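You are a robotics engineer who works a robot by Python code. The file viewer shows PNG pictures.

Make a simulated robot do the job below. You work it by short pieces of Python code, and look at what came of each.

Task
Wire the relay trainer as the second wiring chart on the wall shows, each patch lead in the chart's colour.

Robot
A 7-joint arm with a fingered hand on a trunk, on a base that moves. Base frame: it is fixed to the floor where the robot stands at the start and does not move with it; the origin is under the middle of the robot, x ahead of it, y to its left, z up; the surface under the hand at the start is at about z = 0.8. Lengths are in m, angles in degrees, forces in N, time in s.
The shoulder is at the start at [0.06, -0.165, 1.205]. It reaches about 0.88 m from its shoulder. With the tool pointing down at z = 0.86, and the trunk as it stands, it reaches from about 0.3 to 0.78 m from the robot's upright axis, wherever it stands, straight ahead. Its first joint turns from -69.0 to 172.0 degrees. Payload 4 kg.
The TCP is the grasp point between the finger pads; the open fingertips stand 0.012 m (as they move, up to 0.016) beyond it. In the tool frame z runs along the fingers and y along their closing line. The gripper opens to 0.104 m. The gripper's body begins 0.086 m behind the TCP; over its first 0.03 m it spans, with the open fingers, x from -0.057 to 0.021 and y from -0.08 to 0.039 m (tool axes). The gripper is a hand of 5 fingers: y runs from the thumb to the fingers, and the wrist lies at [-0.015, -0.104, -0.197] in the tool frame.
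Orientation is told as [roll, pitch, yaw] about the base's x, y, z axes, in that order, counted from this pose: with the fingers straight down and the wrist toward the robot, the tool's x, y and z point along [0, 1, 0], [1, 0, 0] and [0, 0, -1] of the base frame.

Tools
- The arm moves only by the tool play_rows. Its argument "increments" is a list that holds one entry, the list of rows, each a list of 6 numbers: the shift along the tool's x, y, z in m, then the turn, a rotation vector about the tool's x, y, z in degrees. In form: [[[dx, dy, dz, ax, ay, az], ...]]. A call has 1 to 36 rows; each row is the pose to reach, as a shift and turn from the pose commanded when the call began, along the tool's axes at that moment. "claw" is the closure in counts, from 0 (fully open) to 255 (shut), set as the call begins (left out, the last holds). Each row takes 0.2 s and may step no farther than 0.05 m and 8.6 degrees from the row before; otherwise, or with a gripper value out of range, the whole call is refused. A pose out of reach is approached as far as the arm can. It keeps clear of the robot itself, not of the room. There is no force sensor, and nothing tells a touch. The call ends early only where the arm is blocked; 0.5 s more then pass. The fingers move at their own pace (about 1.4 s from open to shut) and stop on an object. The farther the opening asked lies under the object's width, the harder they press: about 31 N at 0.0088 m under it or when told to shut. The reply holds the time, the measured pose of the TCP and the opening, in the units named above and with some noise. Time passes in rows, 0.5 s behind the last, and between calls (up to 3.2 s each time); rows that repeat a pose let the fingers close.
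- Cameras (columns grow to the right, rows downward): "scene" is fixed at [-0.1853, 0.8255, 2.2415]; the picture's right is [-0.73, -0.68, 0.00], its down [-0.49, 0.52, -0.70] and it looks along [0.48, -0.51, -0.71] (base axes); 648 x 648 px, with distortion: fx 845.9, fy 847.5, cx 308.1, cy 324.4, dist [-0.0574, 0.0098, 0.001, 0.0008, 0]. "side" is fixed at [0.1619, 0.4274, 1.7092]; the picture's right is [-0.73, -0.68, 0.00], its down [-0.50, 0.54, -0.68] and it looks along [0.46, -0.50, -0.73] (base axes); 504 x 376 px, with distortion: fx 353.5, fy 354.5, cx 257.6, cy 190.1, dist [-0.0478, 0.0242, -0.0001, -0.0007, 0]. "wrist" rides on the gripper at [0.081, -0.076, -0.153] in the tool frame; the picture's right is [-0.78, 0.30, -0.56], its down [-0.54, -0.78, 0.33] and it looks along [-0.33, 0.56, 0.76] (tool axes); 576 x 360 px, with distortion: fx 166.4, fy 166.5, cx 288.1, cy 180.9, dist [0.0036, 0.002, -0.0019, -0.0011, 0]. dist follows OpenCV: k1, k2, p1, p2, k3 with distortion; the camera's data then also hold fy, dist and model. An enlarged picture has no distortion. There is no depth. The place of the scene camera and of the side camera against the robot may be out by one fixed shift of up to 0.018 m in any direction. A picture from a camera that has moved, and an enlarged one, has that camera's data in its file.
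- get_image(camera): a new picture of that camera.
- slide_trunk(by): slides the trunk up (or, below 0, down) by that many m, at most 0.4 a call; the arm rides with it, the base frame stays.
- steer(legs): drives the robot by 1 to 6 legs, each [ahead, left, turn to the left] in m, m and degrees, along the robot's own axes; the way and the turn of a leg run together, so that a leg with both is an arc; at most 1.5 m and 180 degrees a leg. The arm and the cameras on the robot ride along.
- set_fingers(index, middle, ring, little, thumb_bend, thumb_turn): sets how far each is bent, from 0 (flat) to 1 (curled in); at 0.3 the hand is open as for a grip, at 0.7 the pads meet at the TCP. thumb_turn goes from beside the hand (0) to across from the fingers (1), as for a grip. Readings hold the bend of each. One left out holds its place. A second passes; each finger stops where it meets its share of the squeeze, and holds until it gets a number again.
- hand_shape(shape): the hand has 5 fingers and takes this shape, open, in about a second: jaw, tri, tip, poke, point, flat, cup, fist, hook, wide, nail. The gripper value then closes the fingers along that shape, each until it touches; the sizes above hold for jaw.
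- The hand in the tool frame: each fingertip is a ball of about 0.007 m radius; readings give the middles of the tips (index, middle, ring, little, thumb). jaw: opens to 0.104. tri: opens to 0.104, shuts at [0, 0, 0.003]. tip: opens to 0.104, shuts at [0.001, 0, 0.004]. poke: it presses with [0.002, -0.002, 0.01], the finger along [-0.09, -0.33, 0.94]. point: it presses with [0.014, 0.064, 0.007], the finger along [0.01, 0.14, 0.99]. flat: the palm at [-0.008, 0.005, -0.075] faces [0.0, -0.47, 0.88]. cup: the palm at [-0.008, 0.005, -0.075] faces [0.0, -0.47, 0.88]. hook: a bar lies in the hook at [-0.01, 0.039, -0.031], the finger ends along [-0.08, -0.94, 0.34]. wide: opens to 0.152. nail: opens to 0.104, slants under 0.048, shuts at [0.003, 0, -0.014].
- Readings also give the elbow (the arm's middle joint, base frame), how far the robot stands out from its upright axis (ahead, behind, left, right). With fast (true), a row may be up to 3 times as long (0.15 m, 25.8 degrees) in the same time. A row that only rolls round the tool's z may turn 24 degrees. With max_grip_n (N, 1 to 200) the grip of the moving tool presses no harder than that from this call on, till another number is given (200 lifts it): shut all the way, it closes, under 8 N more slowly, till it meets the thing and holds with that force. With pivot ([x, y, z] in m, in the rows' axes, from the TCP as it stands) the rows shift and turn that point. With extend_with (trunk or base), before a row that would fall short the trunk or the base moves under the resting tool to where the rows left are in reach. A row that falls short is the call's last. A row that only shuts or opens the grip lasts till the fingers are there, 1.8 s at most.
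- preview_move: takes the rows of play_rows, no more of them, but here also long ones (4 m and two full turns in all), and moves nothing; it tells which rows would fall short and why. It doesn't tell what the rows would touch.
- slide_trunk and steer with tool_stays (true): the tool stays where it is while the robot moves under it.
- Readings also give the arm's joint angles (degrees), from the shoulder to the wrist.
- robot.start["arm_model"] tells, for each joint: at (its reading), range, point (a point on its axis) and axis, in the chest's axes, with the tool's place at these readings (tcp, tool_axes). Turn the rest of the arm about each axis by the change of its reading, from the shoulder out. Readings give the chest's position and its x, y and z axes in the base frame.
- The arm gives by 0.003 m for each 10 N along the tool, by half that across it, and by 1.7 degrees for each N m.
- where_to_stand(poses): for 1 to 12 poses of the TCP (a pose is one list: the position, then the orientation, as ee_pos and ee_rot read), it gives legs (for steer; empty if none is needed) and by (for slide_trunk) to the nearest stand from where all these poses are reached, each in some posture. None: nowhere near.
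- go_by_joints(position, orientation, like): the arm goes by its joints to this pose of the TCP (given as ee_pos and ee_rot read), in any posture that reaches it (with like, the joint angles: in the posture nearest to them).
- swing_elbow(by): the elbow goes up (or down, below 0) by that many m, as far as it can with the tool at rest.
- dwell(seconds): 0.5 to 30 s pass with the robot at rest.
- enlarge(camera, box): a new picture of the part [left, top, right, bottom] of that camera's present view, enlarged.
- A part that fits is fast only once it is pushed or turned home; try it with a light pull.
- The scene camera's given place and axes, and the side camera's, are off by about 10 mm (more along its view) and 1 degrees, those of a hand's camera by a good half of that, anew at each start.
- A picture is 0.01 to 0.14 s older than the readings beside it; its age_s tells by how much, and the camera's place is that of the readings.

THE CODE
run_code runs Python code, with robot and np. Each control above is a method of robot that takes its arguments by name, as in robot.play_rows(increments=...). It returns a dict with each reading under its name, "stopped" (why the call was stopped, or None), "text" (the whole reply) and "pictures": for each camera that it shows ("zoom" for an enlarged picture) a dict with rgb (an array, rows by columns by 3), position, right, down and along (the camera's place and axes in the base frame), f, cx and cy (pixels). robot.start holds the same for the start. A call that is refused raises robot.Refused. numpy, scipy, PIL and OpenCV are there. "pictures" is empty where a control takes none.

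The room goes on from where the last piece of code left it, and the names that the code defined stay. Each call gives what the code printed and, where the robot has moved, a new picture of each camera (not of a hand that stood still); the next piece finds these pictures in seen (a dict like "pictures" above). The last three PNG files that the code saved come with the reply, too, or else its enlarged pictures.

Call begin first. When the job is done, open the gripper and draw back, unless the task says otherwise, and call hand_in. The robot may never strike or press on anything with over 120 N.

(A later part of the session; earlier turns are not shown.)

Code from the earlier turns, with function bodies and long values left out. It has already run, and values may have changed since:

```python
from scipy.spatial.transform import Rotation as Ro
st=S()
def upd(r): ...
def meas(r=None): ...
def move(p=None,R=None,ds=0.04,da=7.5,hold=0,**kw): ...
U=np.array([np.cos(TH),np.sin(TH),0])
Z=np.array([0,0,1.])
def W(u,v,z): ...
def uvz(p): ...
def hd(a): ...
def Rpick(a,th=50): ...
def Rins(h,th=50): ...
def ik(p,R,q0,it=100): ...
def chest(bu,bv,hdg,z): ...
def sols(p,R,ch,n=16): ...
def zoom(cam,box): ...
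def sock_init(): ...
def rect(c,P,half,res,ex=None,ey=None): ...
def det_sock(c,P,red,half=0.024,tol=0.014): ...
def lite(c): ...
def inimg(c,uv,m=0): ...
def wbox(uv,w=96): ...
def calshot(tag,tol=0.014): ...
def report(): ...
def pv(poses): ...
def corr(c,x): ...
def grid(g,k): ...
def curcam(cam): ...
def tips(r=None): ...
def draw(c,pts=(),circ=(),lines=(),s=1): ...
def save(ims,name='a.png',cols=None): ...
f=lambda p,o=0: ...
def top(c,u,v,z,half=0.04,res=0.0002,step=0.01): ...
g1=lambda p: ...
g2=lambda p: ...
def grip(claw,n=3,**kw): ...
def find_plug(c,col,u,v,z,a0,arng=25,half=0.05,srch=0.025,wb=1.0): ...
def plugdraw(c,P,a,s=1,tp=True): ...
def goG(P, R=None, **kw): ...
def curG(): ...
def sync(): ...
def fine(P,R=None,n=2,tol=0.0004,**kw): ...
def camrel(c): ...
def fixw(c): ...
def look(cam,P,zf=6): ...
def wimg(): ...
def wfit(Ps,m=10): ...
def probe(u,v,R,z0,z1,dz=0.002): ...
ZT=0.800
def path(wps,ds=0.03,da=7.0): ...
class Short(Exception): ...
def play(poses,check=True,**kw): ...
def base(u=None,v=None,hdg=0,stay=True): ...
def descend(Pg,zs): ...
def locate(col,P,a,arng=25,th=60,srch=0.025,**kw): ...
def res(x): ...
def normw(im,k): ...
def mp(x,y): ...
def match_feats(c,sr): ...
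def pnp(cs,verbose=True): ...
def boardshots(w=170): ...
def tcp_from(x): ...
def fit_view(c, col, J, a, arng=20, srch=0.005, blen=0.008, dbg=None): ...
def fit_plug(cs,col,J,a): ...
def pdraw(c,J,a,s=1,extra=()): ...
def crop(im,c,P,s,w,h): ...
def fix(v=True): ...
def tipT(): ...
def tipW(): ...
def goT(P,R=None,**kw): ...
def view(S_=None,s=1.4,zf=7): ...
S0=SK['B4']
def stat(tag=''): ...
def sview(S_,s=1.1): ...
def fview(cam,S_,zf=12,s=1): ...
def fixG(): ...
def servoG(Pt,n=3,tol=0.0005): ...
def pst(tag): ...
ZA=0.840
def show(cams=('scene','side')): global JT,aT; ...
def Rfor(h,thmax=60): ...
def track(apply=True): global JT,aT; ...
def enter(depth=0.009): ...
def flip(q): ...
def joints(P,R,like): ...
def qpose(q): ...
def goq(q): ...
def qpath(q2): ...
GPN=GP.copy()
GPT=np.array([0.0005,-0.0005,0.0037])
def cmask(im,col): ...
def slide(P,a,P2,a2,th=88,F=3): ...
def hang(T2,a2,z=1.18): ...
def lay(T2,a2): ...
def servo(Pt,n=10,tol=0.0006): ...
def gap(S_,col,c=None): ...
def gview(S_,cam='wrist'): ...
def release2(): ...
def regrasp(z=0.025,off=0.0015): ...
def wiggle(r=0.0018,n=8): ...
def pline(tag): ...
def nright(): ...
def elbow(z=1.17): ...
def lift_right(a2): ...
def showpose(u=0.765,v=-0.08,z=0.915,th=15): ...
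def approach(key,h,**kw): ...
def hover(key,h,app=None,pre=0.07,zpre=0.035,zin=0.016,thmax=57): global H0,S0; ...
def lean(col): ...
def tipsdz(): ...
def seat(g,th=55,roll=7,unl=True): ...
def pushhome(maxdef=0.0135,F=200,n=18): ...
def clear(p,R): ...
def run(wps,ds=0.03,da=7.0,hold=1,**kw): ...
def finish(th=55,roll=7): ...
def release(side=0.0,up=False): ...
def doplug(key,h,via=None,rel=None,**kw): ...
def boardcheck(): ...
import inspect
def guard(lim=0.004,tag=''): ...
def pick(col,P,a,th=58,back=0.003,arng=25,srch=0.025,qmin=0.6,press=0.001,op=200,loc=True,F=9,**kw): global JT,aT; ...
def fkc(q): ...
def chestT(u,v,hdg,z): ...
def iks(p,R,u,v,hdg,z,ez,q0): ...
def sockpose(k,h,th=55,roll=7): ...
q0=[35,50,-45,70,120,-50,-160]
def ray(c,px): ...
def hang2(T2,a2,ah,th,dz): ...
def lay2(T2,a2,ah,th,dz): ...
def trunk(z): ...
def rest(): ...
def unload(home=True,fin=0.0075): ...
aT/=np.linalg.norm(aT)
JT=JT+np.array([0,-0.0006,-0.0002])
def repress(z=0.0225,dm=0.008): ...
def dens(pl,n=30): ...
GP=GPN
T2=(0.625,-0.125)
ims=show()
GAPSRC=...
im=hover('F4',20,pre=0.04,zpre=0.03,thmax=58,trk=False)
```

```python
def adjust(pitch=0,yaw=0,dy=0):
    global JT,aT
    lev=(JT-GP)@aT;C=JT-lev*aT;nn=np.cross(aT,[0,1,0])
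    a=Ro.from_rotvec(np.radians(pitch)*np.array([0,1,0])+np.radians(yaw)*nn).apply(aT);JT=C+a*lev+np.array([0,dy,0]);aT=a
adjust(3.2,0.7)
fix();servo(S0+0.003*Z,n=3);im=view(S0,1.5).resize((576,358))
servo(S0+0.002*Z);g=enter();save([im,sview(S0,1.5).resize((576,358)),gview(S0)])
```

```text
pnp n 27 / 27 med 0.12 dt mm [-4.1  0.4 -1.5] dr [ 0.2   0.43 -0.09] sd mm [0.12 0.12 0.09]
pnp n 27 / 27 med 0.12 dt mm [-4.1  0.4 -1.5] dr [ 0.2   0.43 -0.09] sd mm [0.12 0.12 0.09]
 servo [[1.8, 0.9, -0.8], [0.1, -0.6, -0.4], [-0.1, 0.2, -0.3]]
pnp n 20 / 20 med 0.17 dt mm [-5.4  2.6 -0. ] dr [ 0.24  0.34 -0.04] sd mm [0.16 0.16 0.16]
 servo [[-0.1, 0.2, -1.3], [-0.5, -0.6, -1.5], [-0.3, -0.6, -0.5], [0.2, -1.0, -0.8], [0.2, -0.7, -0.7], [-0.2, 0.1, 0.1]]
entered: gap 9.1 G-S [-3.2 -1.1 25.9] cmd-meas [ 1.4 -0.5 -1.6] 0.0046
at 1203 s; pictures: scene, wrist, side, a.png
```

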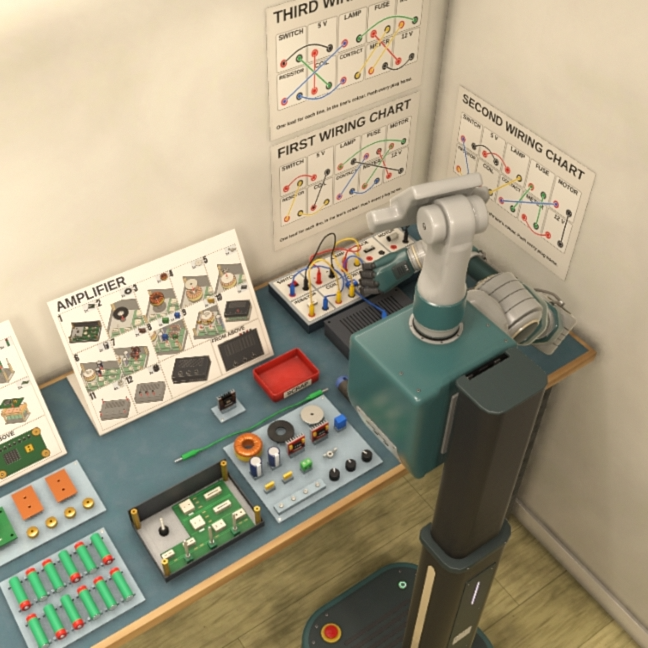

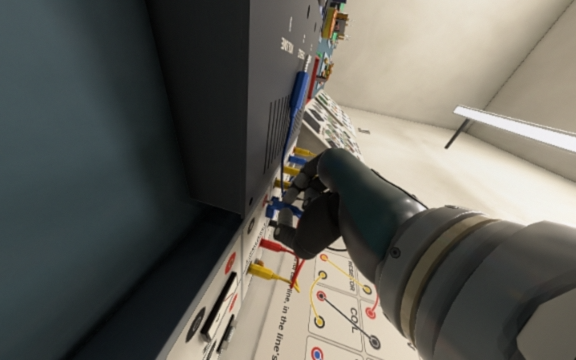

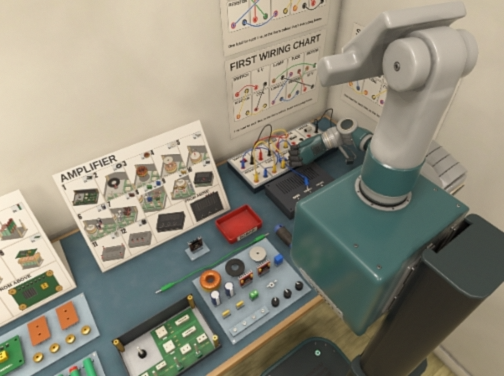

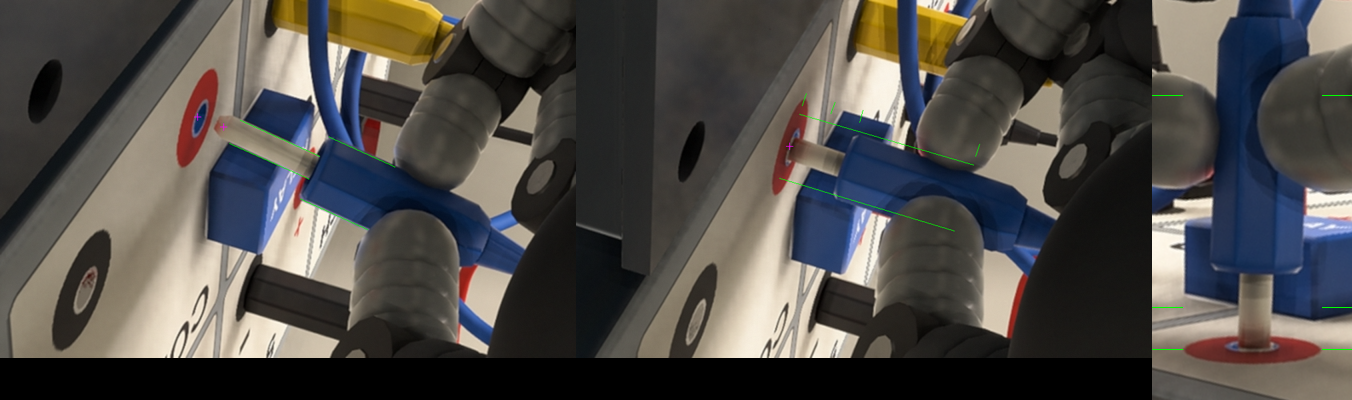

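```python
home,ims=finish();print(home);report();save(ims)
```

```text
at detent: gap 6.7 True lever 16.9 defl -2.0
 regrasp [[1.8, -0.1, 0.5], [0.9, 0.0, -0.8], [-0.5, -0.4, 0.3], [-0.5, -0.3, 0.3]]
 push gap/Gz/defl 6.3/28.7/-1.4 6.3/28.5/-4.0 6.0/26.6/-4.8 5.1/25.2/-5.8 3.7/22.9/-6.5 1.3/20.7/-8.4 G-S [-3.2 -2.2 20.7] w 0.0026
home True tips dz 1.6
True
uvz [ 0.7814 -0.1764  0.8497] cam [ 0.6469 -0.3087  0.8625] wrist [ 0.6786 -0.3394  0.9625] elbow [ 0.3598 -0.2946  0.9991] q [15.5, 43.5, -10.3, 72.7, 111.6, -69.6, -147.6] w 0.0201
at 1219 s; pictures: scene, wrist, side, a.png
```

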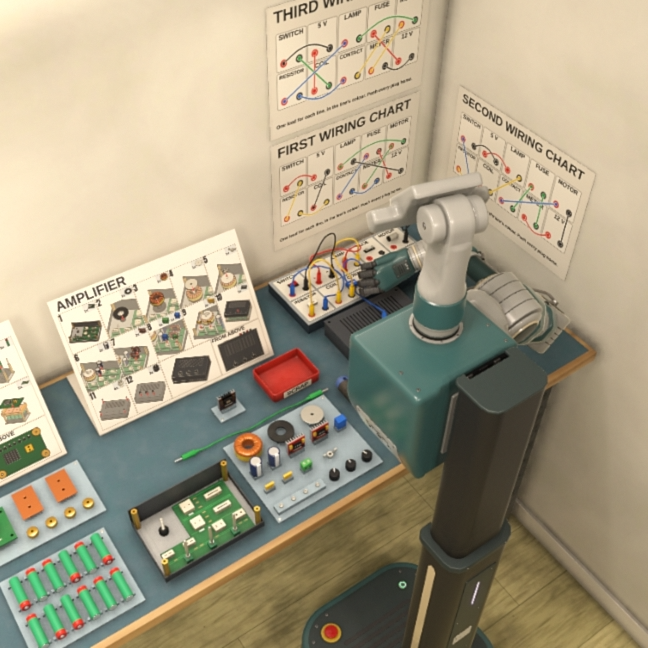

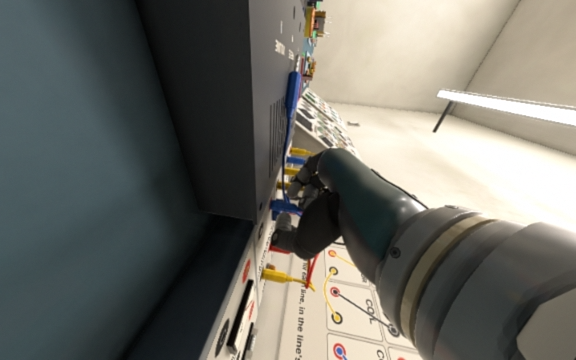

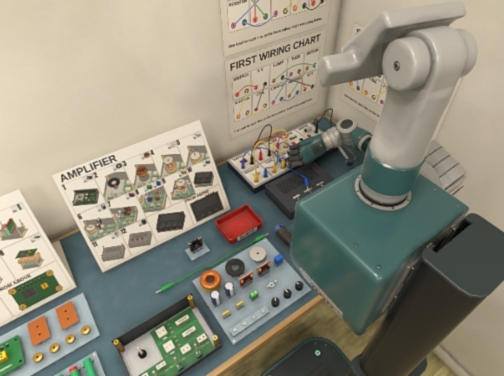

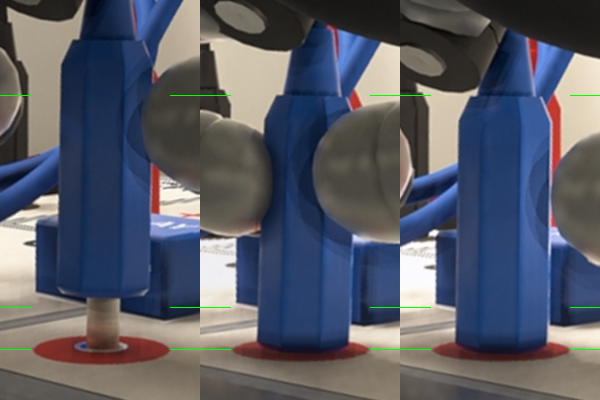

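```python
release();elbow(1.12)
run([(W(0.69,-0.18,0.95),Rpick(135,70))],hold=1);base(0.185,0.10,stay=True);report()
c=wimg()
save([top(c,0.68,-0.15,0.845,(0.12,0.08),0.0004,0.02),draw(look('side',W(0.75,-0.16,0.86),4.5))])
```

```text
base [0.1845 0.1003] -0.1 None chest z 1.2341
uvz [ 0.689  -0.1788  0.9358] cam [ 0.6187 -0.2152  1.1075] wrist [ 0.6735 -0.3093  1.1163] elbow [ 0.3563 -0.3583  1.1045] q [35.0, 62.4, -33.8, 87.6, 102.9, -71.5, -30.6] w 0.02
at 1227 s; pictures: scene, wrist, side, a.png
```

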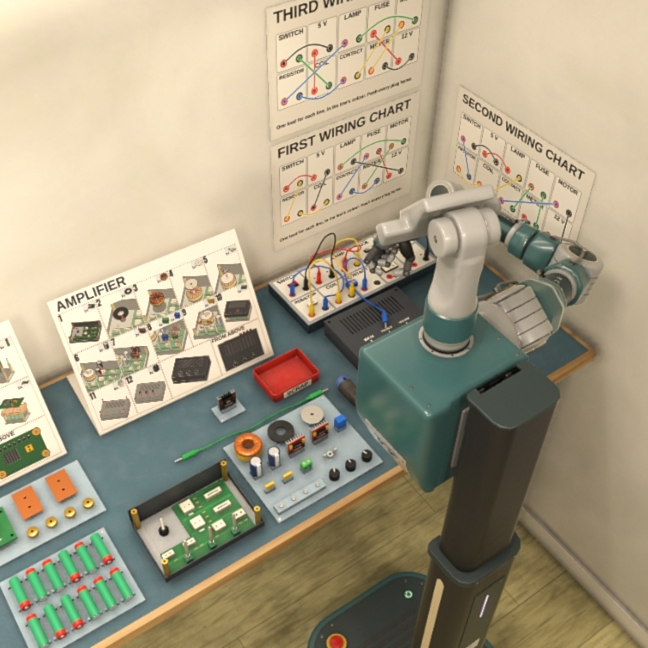

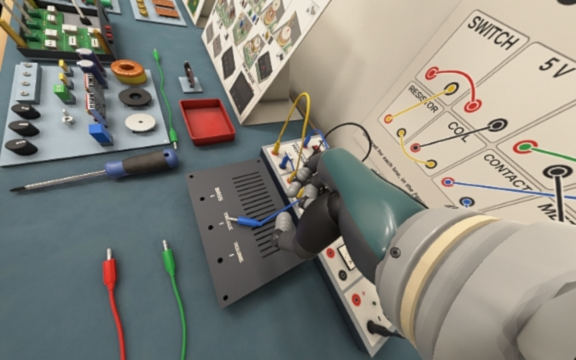

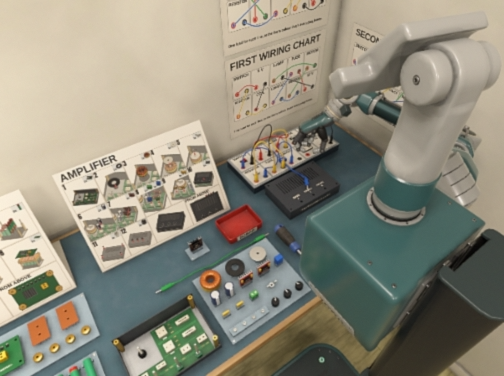

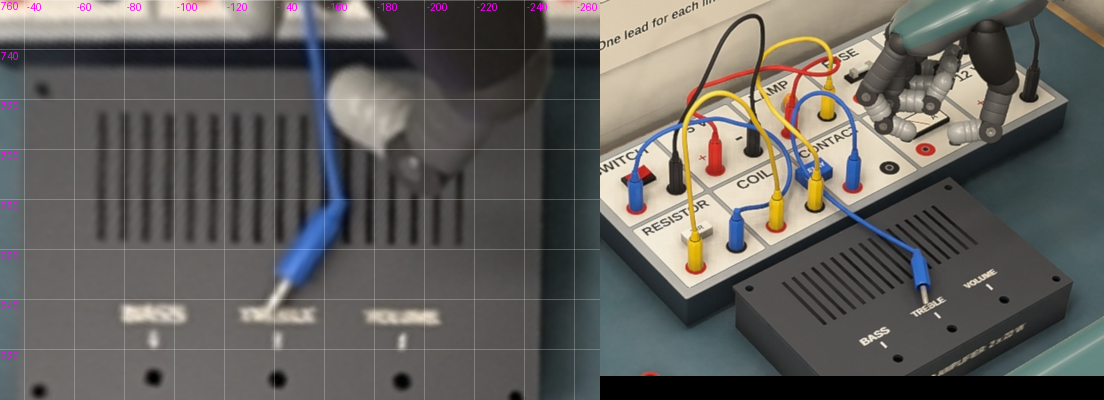

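```python
try:
    ok=pick('blue',W(0.659,-0.151,ZA+0.005),143,back=0.004,press=0.0,op=185,dyaw=-3);print(ok);report()
finally: save(st.ims,cols=2)
```

```text
plug [ 0.6599 -0.1519  0.845 ] 144.5 0.81
relook [ 0.0016 -0.0019  0.    ] 145.5 0.89
down: tips over axis [3.2333 4.3566]
widths 0.0052 0.0043 0.004
True
uvz [ 0.6615 -0.1531  0.85  ] cam [ 0.6237 -0.2198  1.0228] wrist [ 0.6884 -0.3068  1.0097] elbow [ 0.369  -0.3264  1.0608] q [30.9, 52.9, -35.2, 74.4, 106.9, -77.9, -41.8] w 0.004
at 1236 s; pictures: scene, wrist, side, a.png
```

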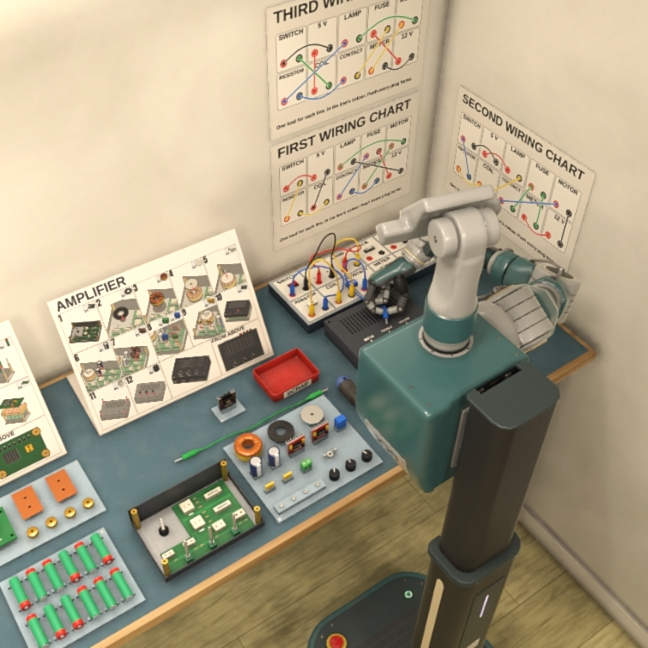

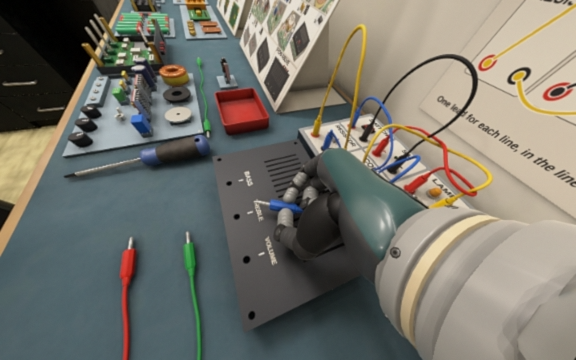

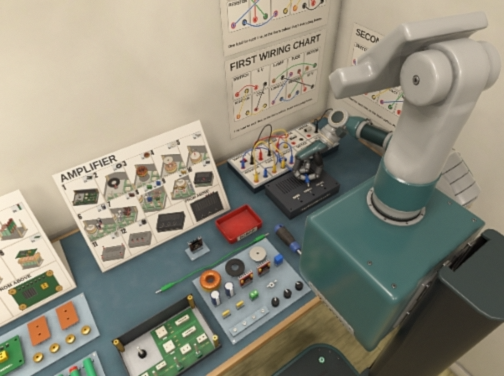

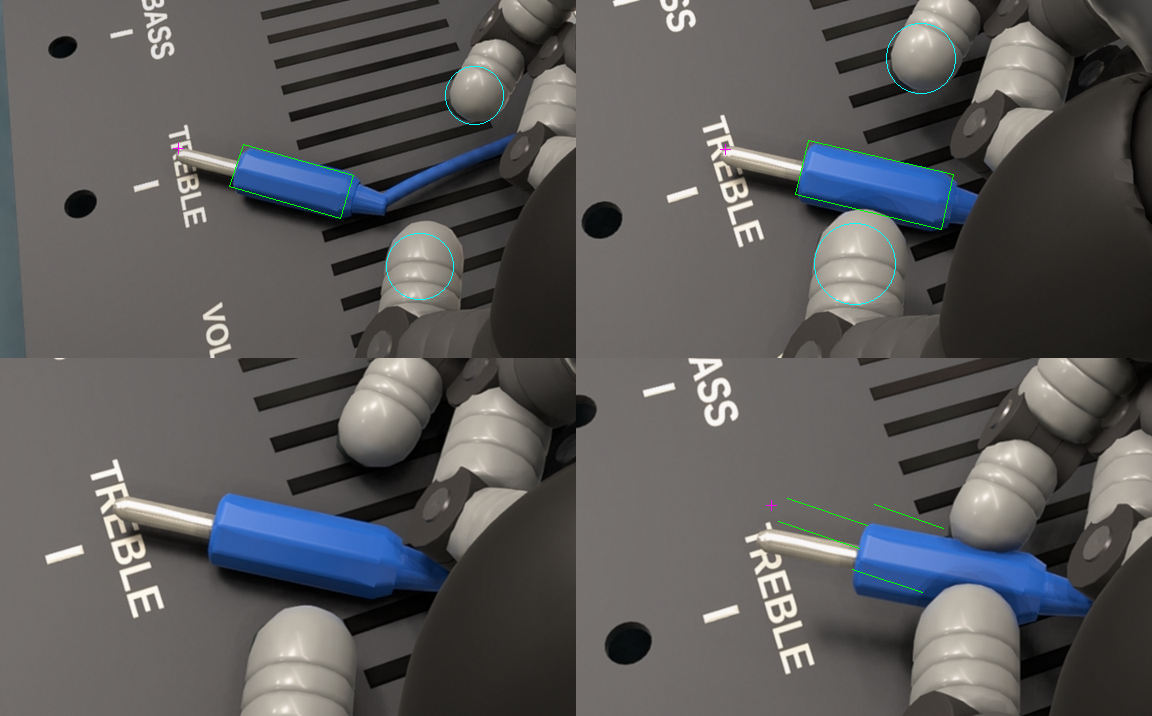

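```python
run([(W(0.67,-0.155,0.92),None),(W(0.72,-0.17,1.03),Rpick(150,70)),(W(0.755,-0.23,1.02),Rpick(170,90))],ds=0.015,da=6,hold=1)
im=draw(look('side',W(0.76,-0.2,0.92),3.5))
run([(W(0.755,-0.255,0.92),Rins(0,15))],ds=0.015,hold=2);base(0.165,0.10,stay=True);report()
ims=show();save(ims[:2]+[im,draw(look('side',W(0.78,-0.24,0.88),4.5))])
```

```text
base [0.1652 0.104 ] 0.0 None chest z 1.2341
uvz [ 0.7616 -0.2552  0.9092] cam [ 0.6433 -0.331   1.0357] wrist [ 0.7244 -0.3594  1.1031] elbow [ 0.4036 -0.3153  1.0909] q [47.4, 50.7, -34.1, 60.9, 96.2, -83.1, -99.8] w 0.0044
pnp n 25 / 25 med 0.11 dt mm [-4.   2.7  0.9] dr [0.24 0.3  0.04] sd mm [0.39 0.25 0.12]
fit q [1.62, 1.46, 1.45] res mm [0.13 0.06 0.17] ang res [ 0. -0.  0.]
JT [ 0.0178 -0.0024 -0.0008] theta 61.7 yaw -4.3 lever 19.5 off [-2.3 -0.4  4.2] w 0.0044
at 1244 s; pictures: scene, wrist, side, a.png
```

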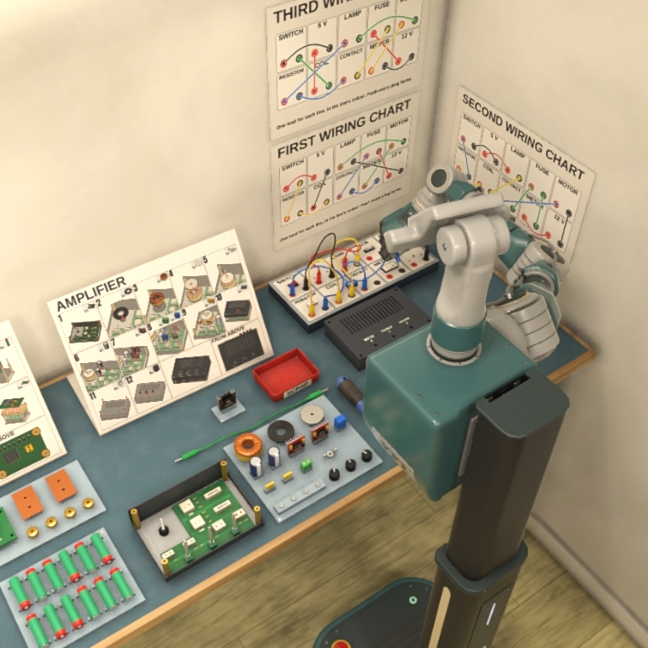

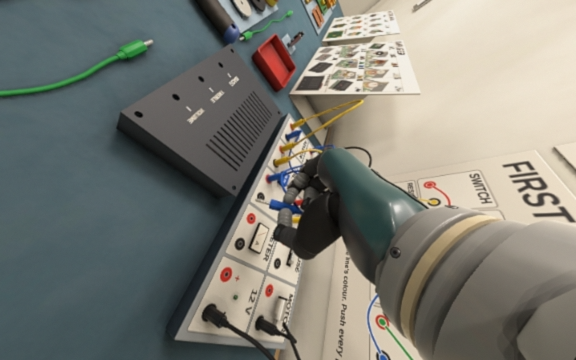

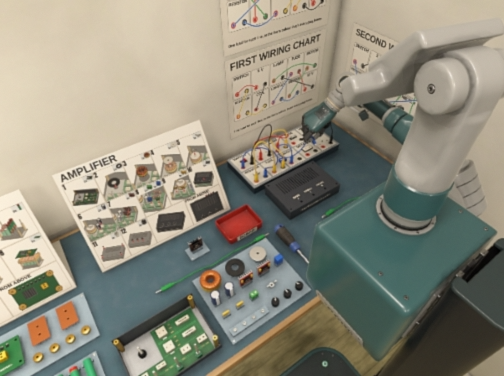

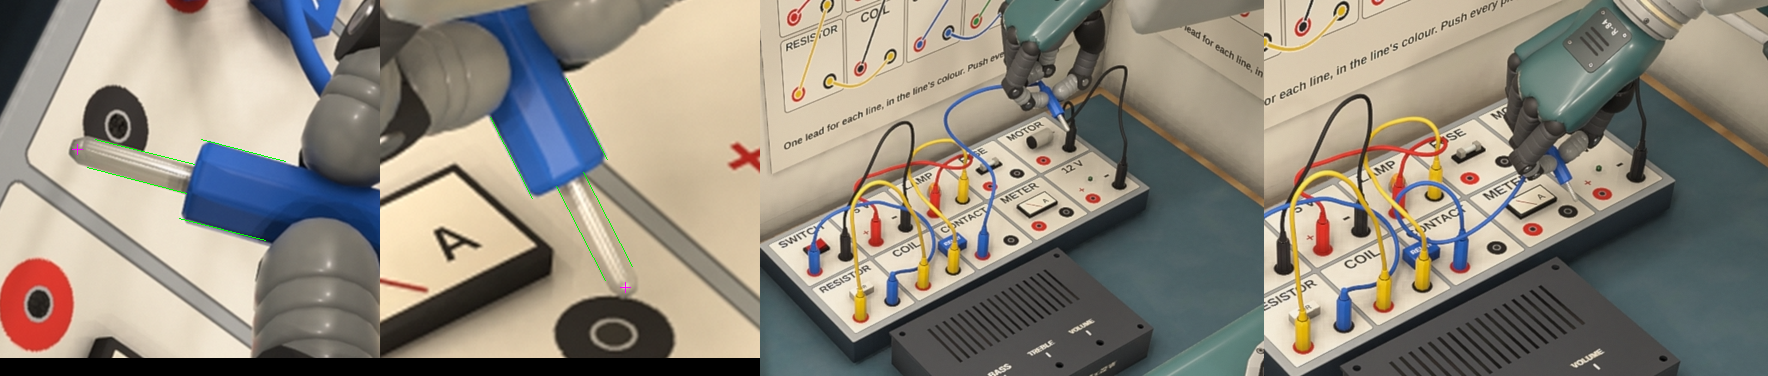

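```python
st.center=False
base(0.21,0.10,stay=True)
print(iks(*sockpose('B8',-38),0.21,0.10,0,1.234,1.05,q0))
run([(W(0.78,-0.29,0.915),Rins(-25,35))],da=6);elbow(1.07)
im=hover('B8',-38,app=-30,pre=0.06,zpre=0.03,thmax=58,trk=False)
save([im.resize((864,537)),draw(look('wrist',S0,2.5)),draw(look('side',W(0.8,-0.24,0.88),4.5))],cols=2)
```

```text
base [0.2101 0.0992] -0.1 None chest z 1.2334
(array([ 22.,  54., -32.,  71.,  91.,  -9., -94.]), array([ 0.36, -0.34,  1.05]), 0.0)
uvz [ 0.8644 -0.3423  0.8723] cam [ 0.6811 -0.2961  0.8794] wrist [ 0.67   -0.3326  0.9818] elbow [ 0.3616 -0.3568  1.0804] q [25.6, 60.8, -41.0, 78.8, 36.5, -7.3, -35.6] w 0.0036
pnp n 28 / 31 med 0.17 dt mm [-3.9  1.4 -0.4] dr [0.09 0.26 0.06] sd mm [0.08 0.08 0.06]
track q 1.47 pitch,yaw [6.5 0.6] ty,tn,slip mm [-0.1  0.1 -0.2]
pnp n 28 / 31 med 0.18 dt mm [-3.9  1.5 -0.4] dr [0.1  0.25 0.06] sd mm [0.08 0.08 0.06]
 servo [[0.0, 2.3, -1.6], [0.1, 1.1, -0.6]]
at 1255 s; pictures: scene, wrist, side, a.png
```

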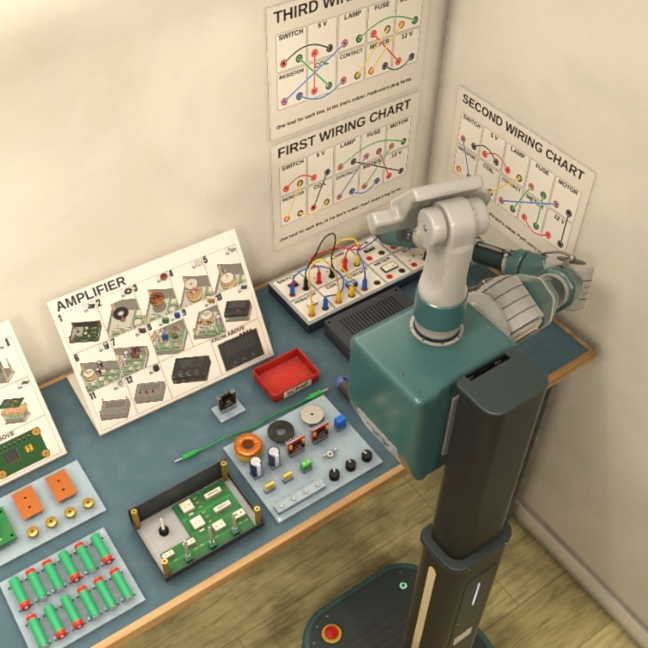

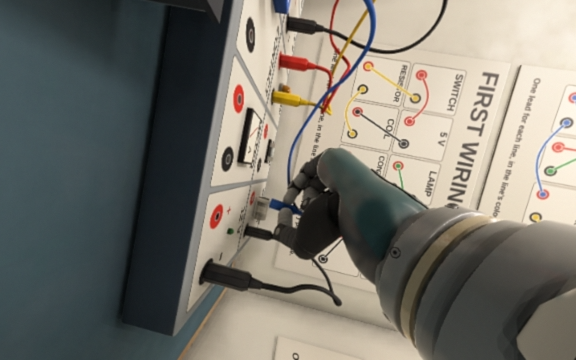

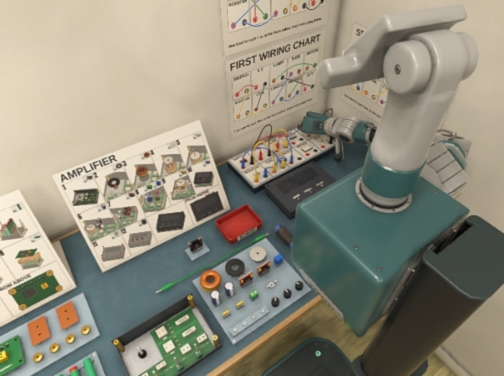

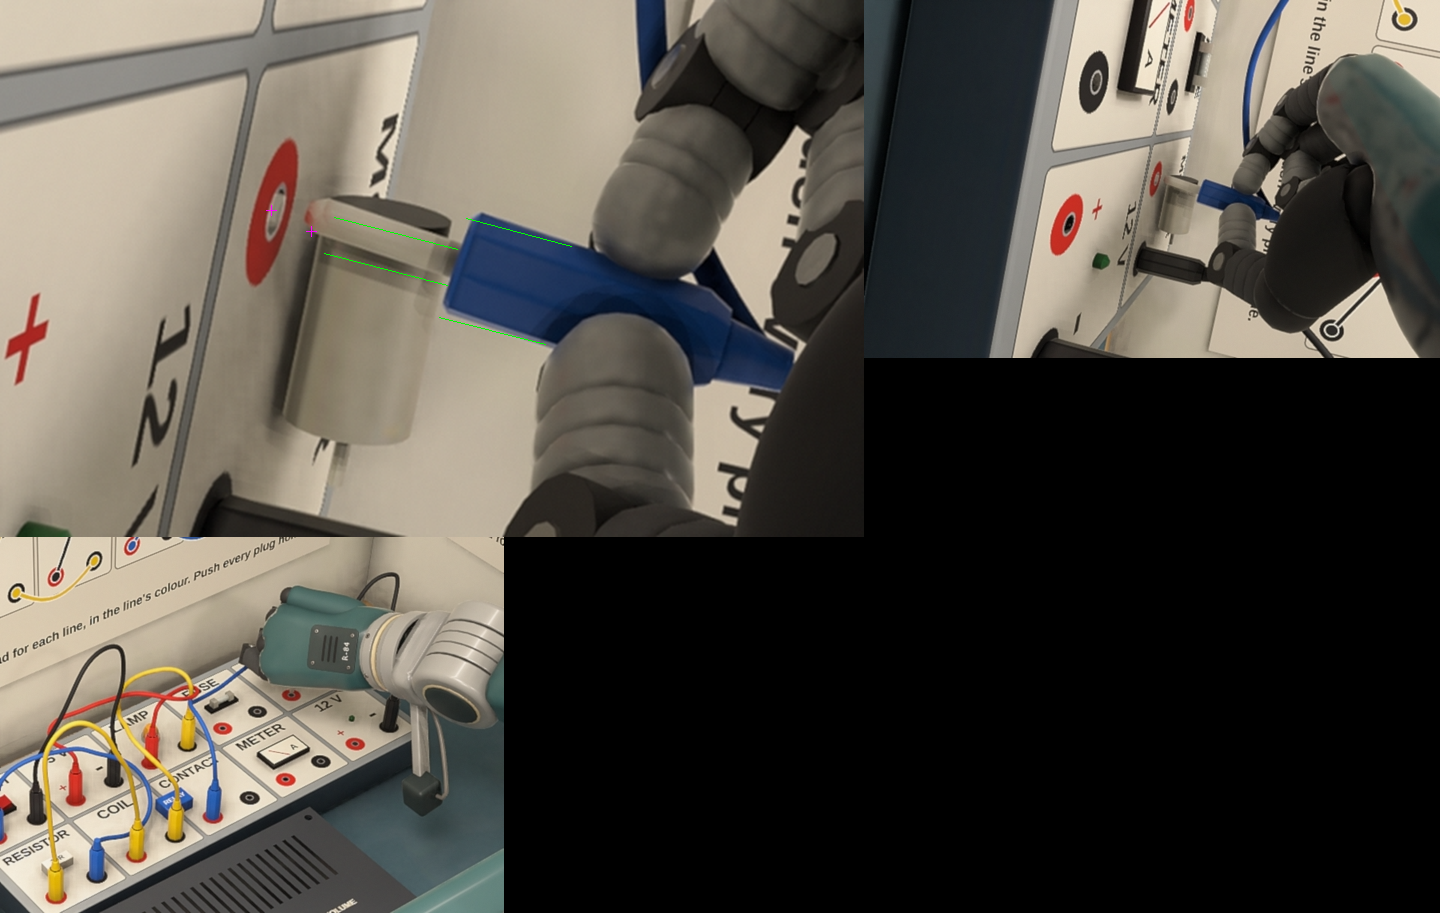

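```python
def enter(depth=0.009):
    p,R=st.fx;aw=R@aT;lat=aw-aw[2]*Z;L=(tipT()-GP)@aT;hz=(tipW()-S0)[2]
    move(st.p-hz*Z+0.003*aw,ds=0.003,hold=1)
    move(st.p+(L-0.003)*lat*0.6-0.0025*Z,ds=0.003,hold=1)
    d=uvz(st.p-meas()[0]);fix(False);gz=(tipW()-S0)[2]
    if d[2]<-0.003 and gz>-0.003:
        print('enter: blocked, defl',(d*1000).round(1),'tip z',round(gz*1000,1));return 0.02
    move(st.p+(L-0.003)*lat*0.4-(depth-0.0055)*Z,ds=0.003,hold=1);fix(False)
    g,im=gap(S0,st.col);print('entered: gap',round(g*1000,1),'G-S',(uvz(fixG()-S0)*1000).round(1),'cmd-meas',(uvz(st.p-meas()[0])*1000).round(1),st.last['grip_width'])
    return g
adjust(3.3,1.6)
fix();servo(S0+0.003*Z,n=3);im=view(S0,1.5).resize((576,358))
servo(S0+0.002*Z);g=enter();save([im,sview(S0,1.5).resize((576,358)),gview(S0)])
```

```text
pnp n 34 / 36 med 0.18 dt mm [-3.3  0.4  0.1] dr [0.09 0.27 0.05] sd mm [0.08 0.07 0.06]
pnp n 34 / 36 med 0.18 dt mm [-3.3  0.4  0.1] dr [0.09 0.27 0.05] sd mm [0.08 0.07 0.06]
 servo [[1.1, -0.9, -0.8], [1.0, -0.5, 0.3], [-0.1, -0.2, 0.4]]
pnp n 31 / 34 med 0.19 dt mm [-4.1  1.  -0.2] dr [0.08 0.27 0.07] sd mm [0.08 0.07 0.06]
 servo [[-0.1, -0.2, -0.6]]
entered: gap 11.1 G-S [-2.7  4.1 29.5] cmd-meas [-1.2  0.9 -0.3] 0.0035
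at 1259 s; pictures: scene, wrist, side, a.png
```

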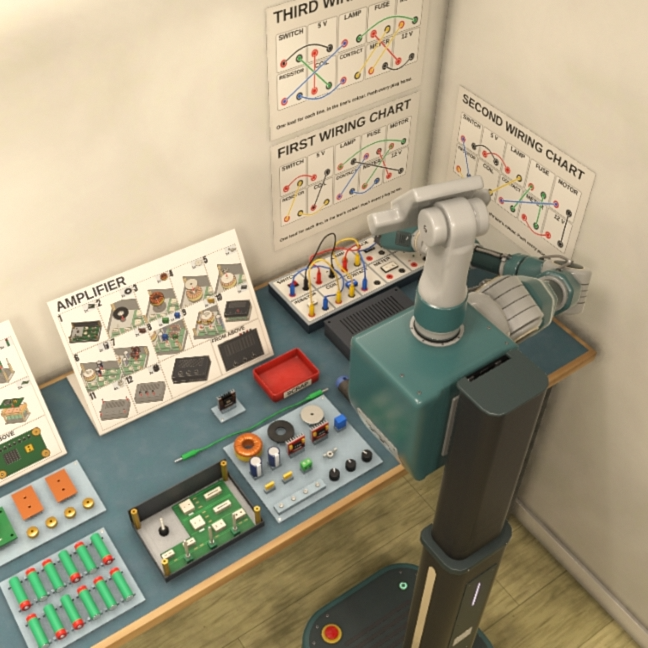

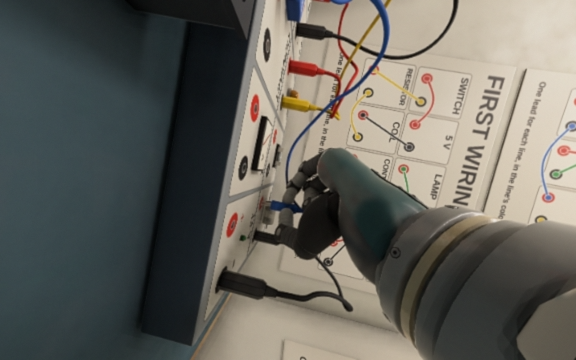

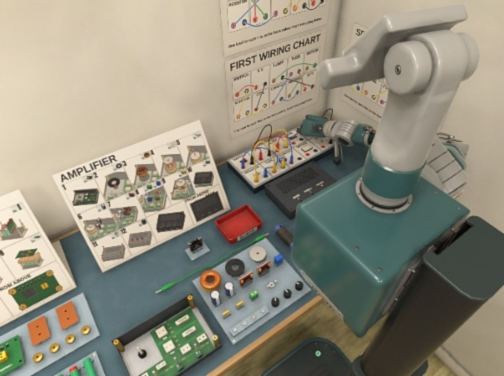

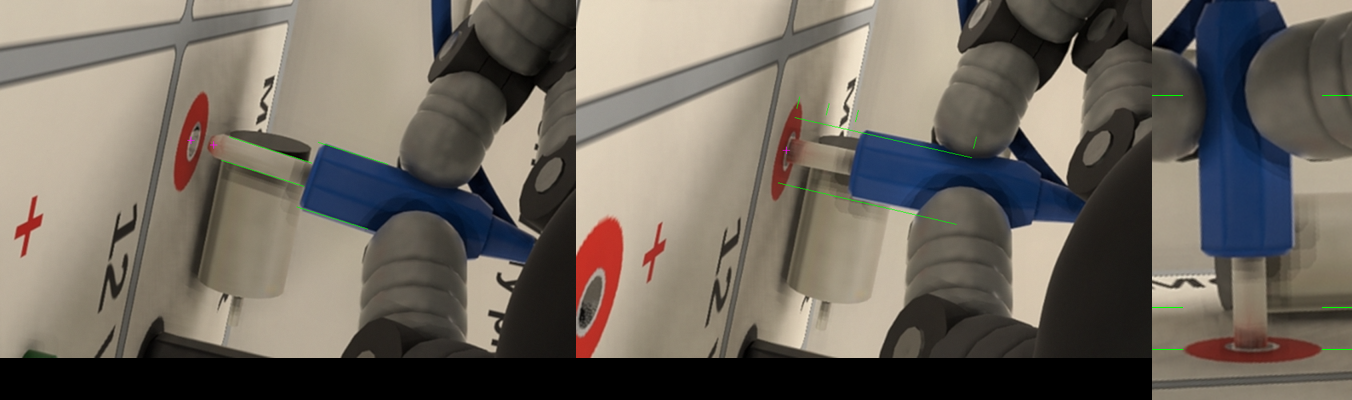

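```python
home,ims=finish();print(home);report();save(ims+[draw(look('wrist',S0,2.5))])
```

```text
at detent: gap 7.1 True lever 17.6 defl -1.4
 regrasp [[2.7, 0.2, 4.1], [0.0, -0.6, 0.7]]
 push gap/Gz/defl 6.2/28.9/1.7 6.3/28.8/-1.3 6.3/28.0/-4.0 6.0/26.5/-5.5 5.6/25.3/-7.5 5.0/24.2/-8.1 4.0/22.5/-8.6 3.8/21.7/-9.8 0.1/17.8/-7.0 G-S [-2.3  2.6 17.8] w 0.0006
home True tips dz 3.7
True
uvz [ 0.8641 -0.3391  0.8451] cam [ 0.6807 -0.2946  0.8574] wrist [ 0.6708 -0.3387  0.9569] elbow [ 0.3704 -0.3543  1.0793] q [29.6, 60.5, -49.5, 74.1, 40.4, -1.3, -33.3] w 0.0223
at 1276 s; pictures: scene, wrist, side, a.png
```

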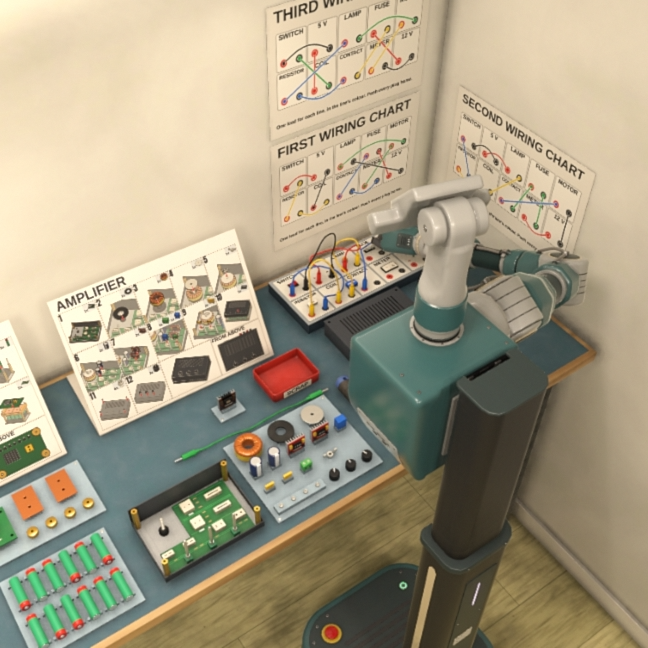

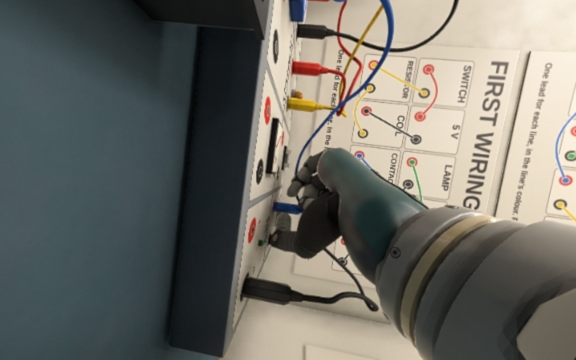

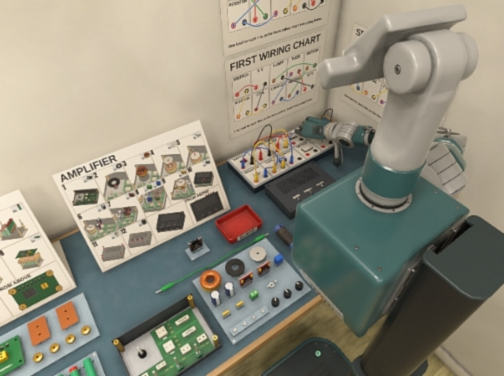

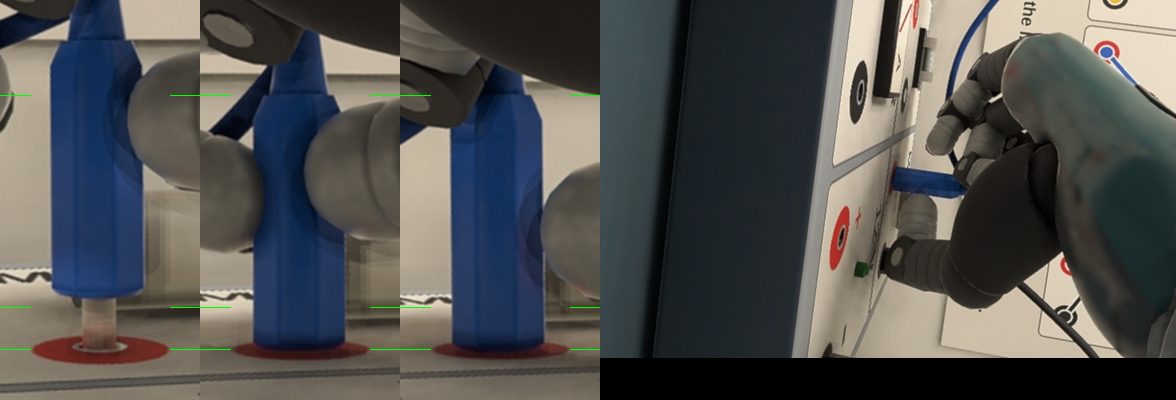

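```python
release()
run([(W(0.68,-0.25,0.97),Rpick(150,85))],hold=1);report()
run([(W(0.56,-0.19,0.92),Rpick(95,70))],hold=1);base(0.13,0.10,stay=True);elbow(1.17)
P,a,q,c=locate('green',W(0.542,-0.155,ZT+0.005),85,th=70);report()
save([plugdraw(c,P,a),top(wimg(),0.54,-0.15,0.805,(0.10,0.08),0.0004,0.02),draw(look('side',W(0.8,-0.24,0.88),4.5))])
```

```text
uvz [ 0.6804 -0.2512  0.9549] cam [ 0.5838 -0.2832  1.1143] wrist [ 0.6559 -0.3572  1.1499] elbow [ 0.335  -0.3918  1.1654] q [34.9, 76.5, -38.2, 92.7, 111.2, -68.2, -54.4] w 0.0217
base [0.134 0.101] -0.1 None chest z 1.2325
plug [ 0.5436 -0.1554  0.805 ] 91.0 1.0
uvz [ 0.5388 -0.195   0.8199] cam [ 0.4654 -0.1656  0.9916] wrist [ 0.4283 -0.2681  0.9996] elbow [ 0.2116 -0.4034  1.1966] q [14.8, 86.2, -58.2, 116.1, 23.4, -18.2, 83.5] w 0.0217
at 1290 s; pictures: scene, wrist, side, a.png
```

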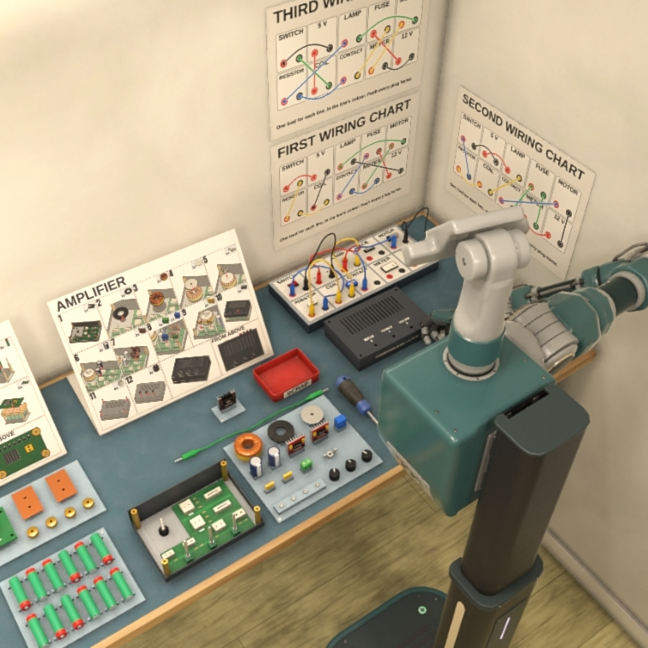

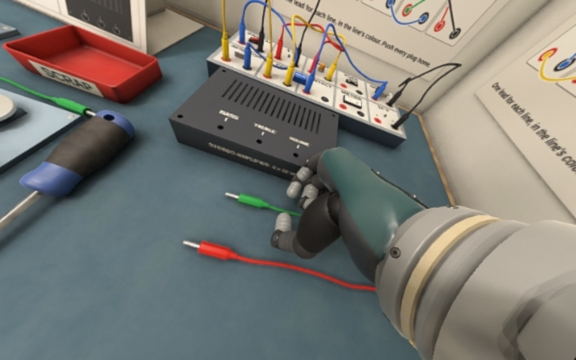

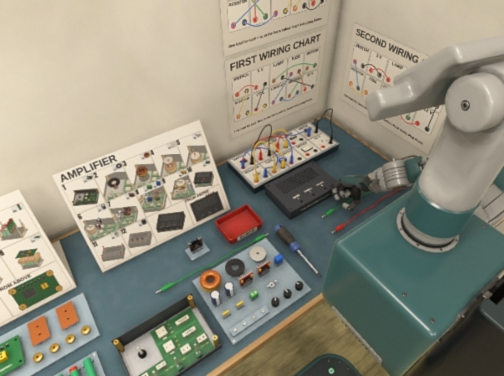

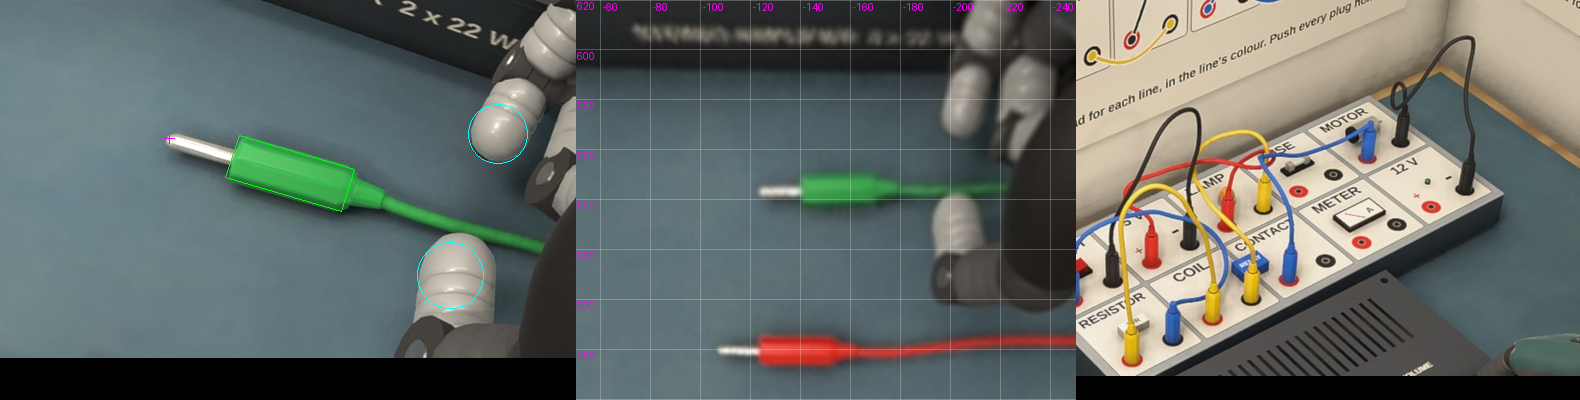

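```python
move(st.p+0.03*Z-0.01*U);upd(robot.hand_shape(shape='tip'));GP=GPT;grip(214,3)
Rp=Ro.from_rotvec(np.radians(-6)*hd(91)).as_matrix()@Rpick(91,88)
print(uvz(Rp.T).round(2))
Pg=P+0.002*hd(91)-0.0015*U
run([(Pg+0.04*Z,Rp)]);fine(Pg+0.018*Z,Rp,n=1);guard(0.003);im1=draw(look('wrist',P,4))
move(st.p+(Pg+0.0055*Z-curG()),ds=0.004,hold=1,check=False);guard(0.003);im2=draw(look('wrist',P,4));print(uvz(tips())[[0,4]])
r=grip(234,4,max_grip_n=3);print(r['grip_width'])
run([(W(0.53,-0.14,0.8105),Rp),(W(0.515,-0.07,0.8105),Ro.from_rotvec(np.radians(-6)*hd(93)).as_matrix()@Rpick(93,88))],ds=0.005,da=3)
grip(210,3,max_grip_n=200);move(st.p+0.04*Z,ds=0.01,hold=1)
save([im1,im2,draw(look('side',W(0.52,-0.09,0.81),5))])
```

```text
[[-0.02  1.    0.03]
 [ 0.99  0.02  0.1 ]
 [ 0.1   0.04 -0.99]]
[[ 0.5602 -0.1545  0.8114]
 [ 0.5274 -0.1557  0.8089]]
0.0122
at 1305 s; pictures: scene, wrist, side, a.png
```

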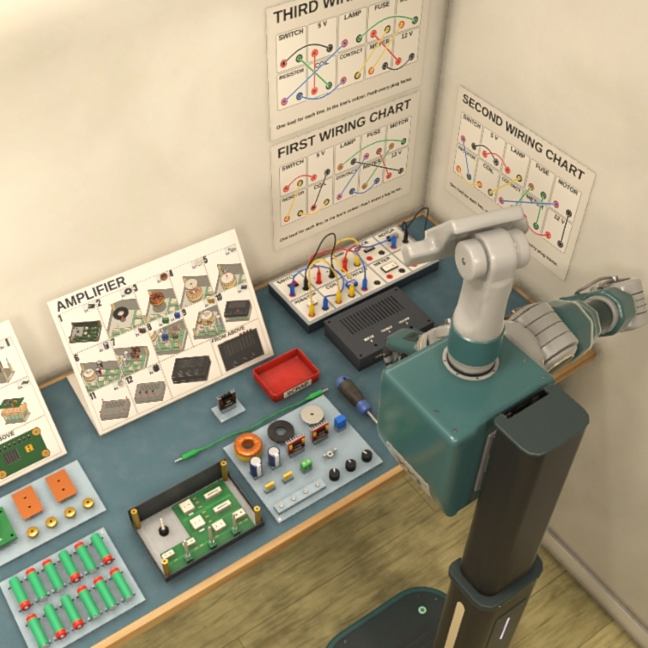

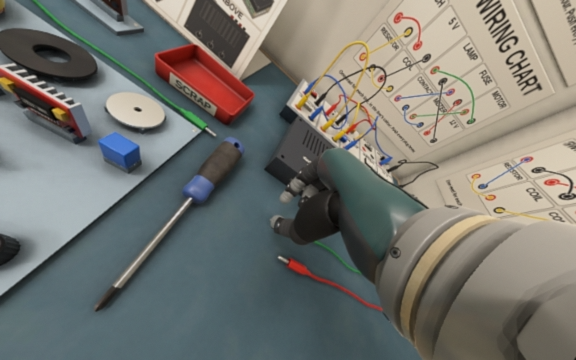

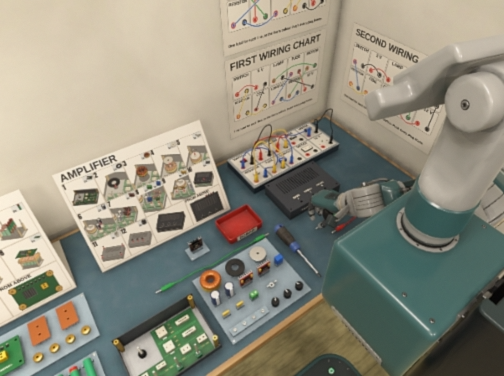

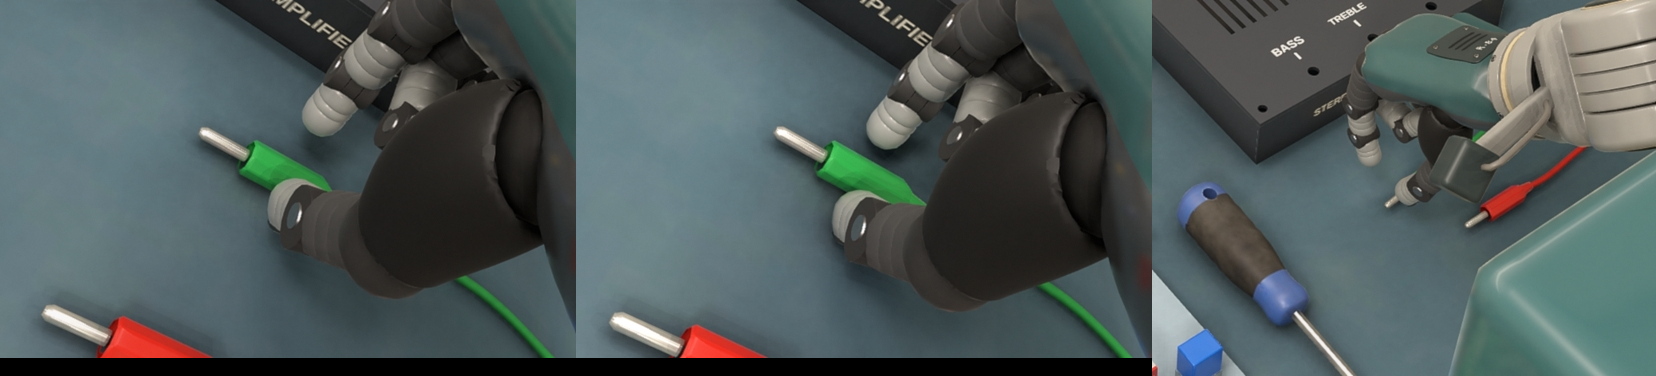

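```python
upd(robot.hand_shape(shape='nail'));GP=GPN;grip(200,3)
P,a,q,c=locate('green',W(0.52,-0.095,ZT+0.005),97,th=62,srch=0.035);elbow(1.15);report()
save([plugdraw(c,P,a),top(wimg(),0.52,-0.10,0.805,(0.08,0.07),0.0004,0.02)])
```

```text
plug [ 0.5234 -0.1079  0.805 ] 95.5 1.0
uvz [ 0.5262 -0.1293  0.8197] cam [ 0.4502 -0.139   0.9926] wrist [ 0.4353 -0.247   0.9862] elbow [ 0.2305 -0.3988  1.1783] q [25.4, 82.5, -69.5, 115.4, 52.1, -10.2, 51.0] w 0.0222
at 1310 s; pictures: scene, wrist, side, a.png
```

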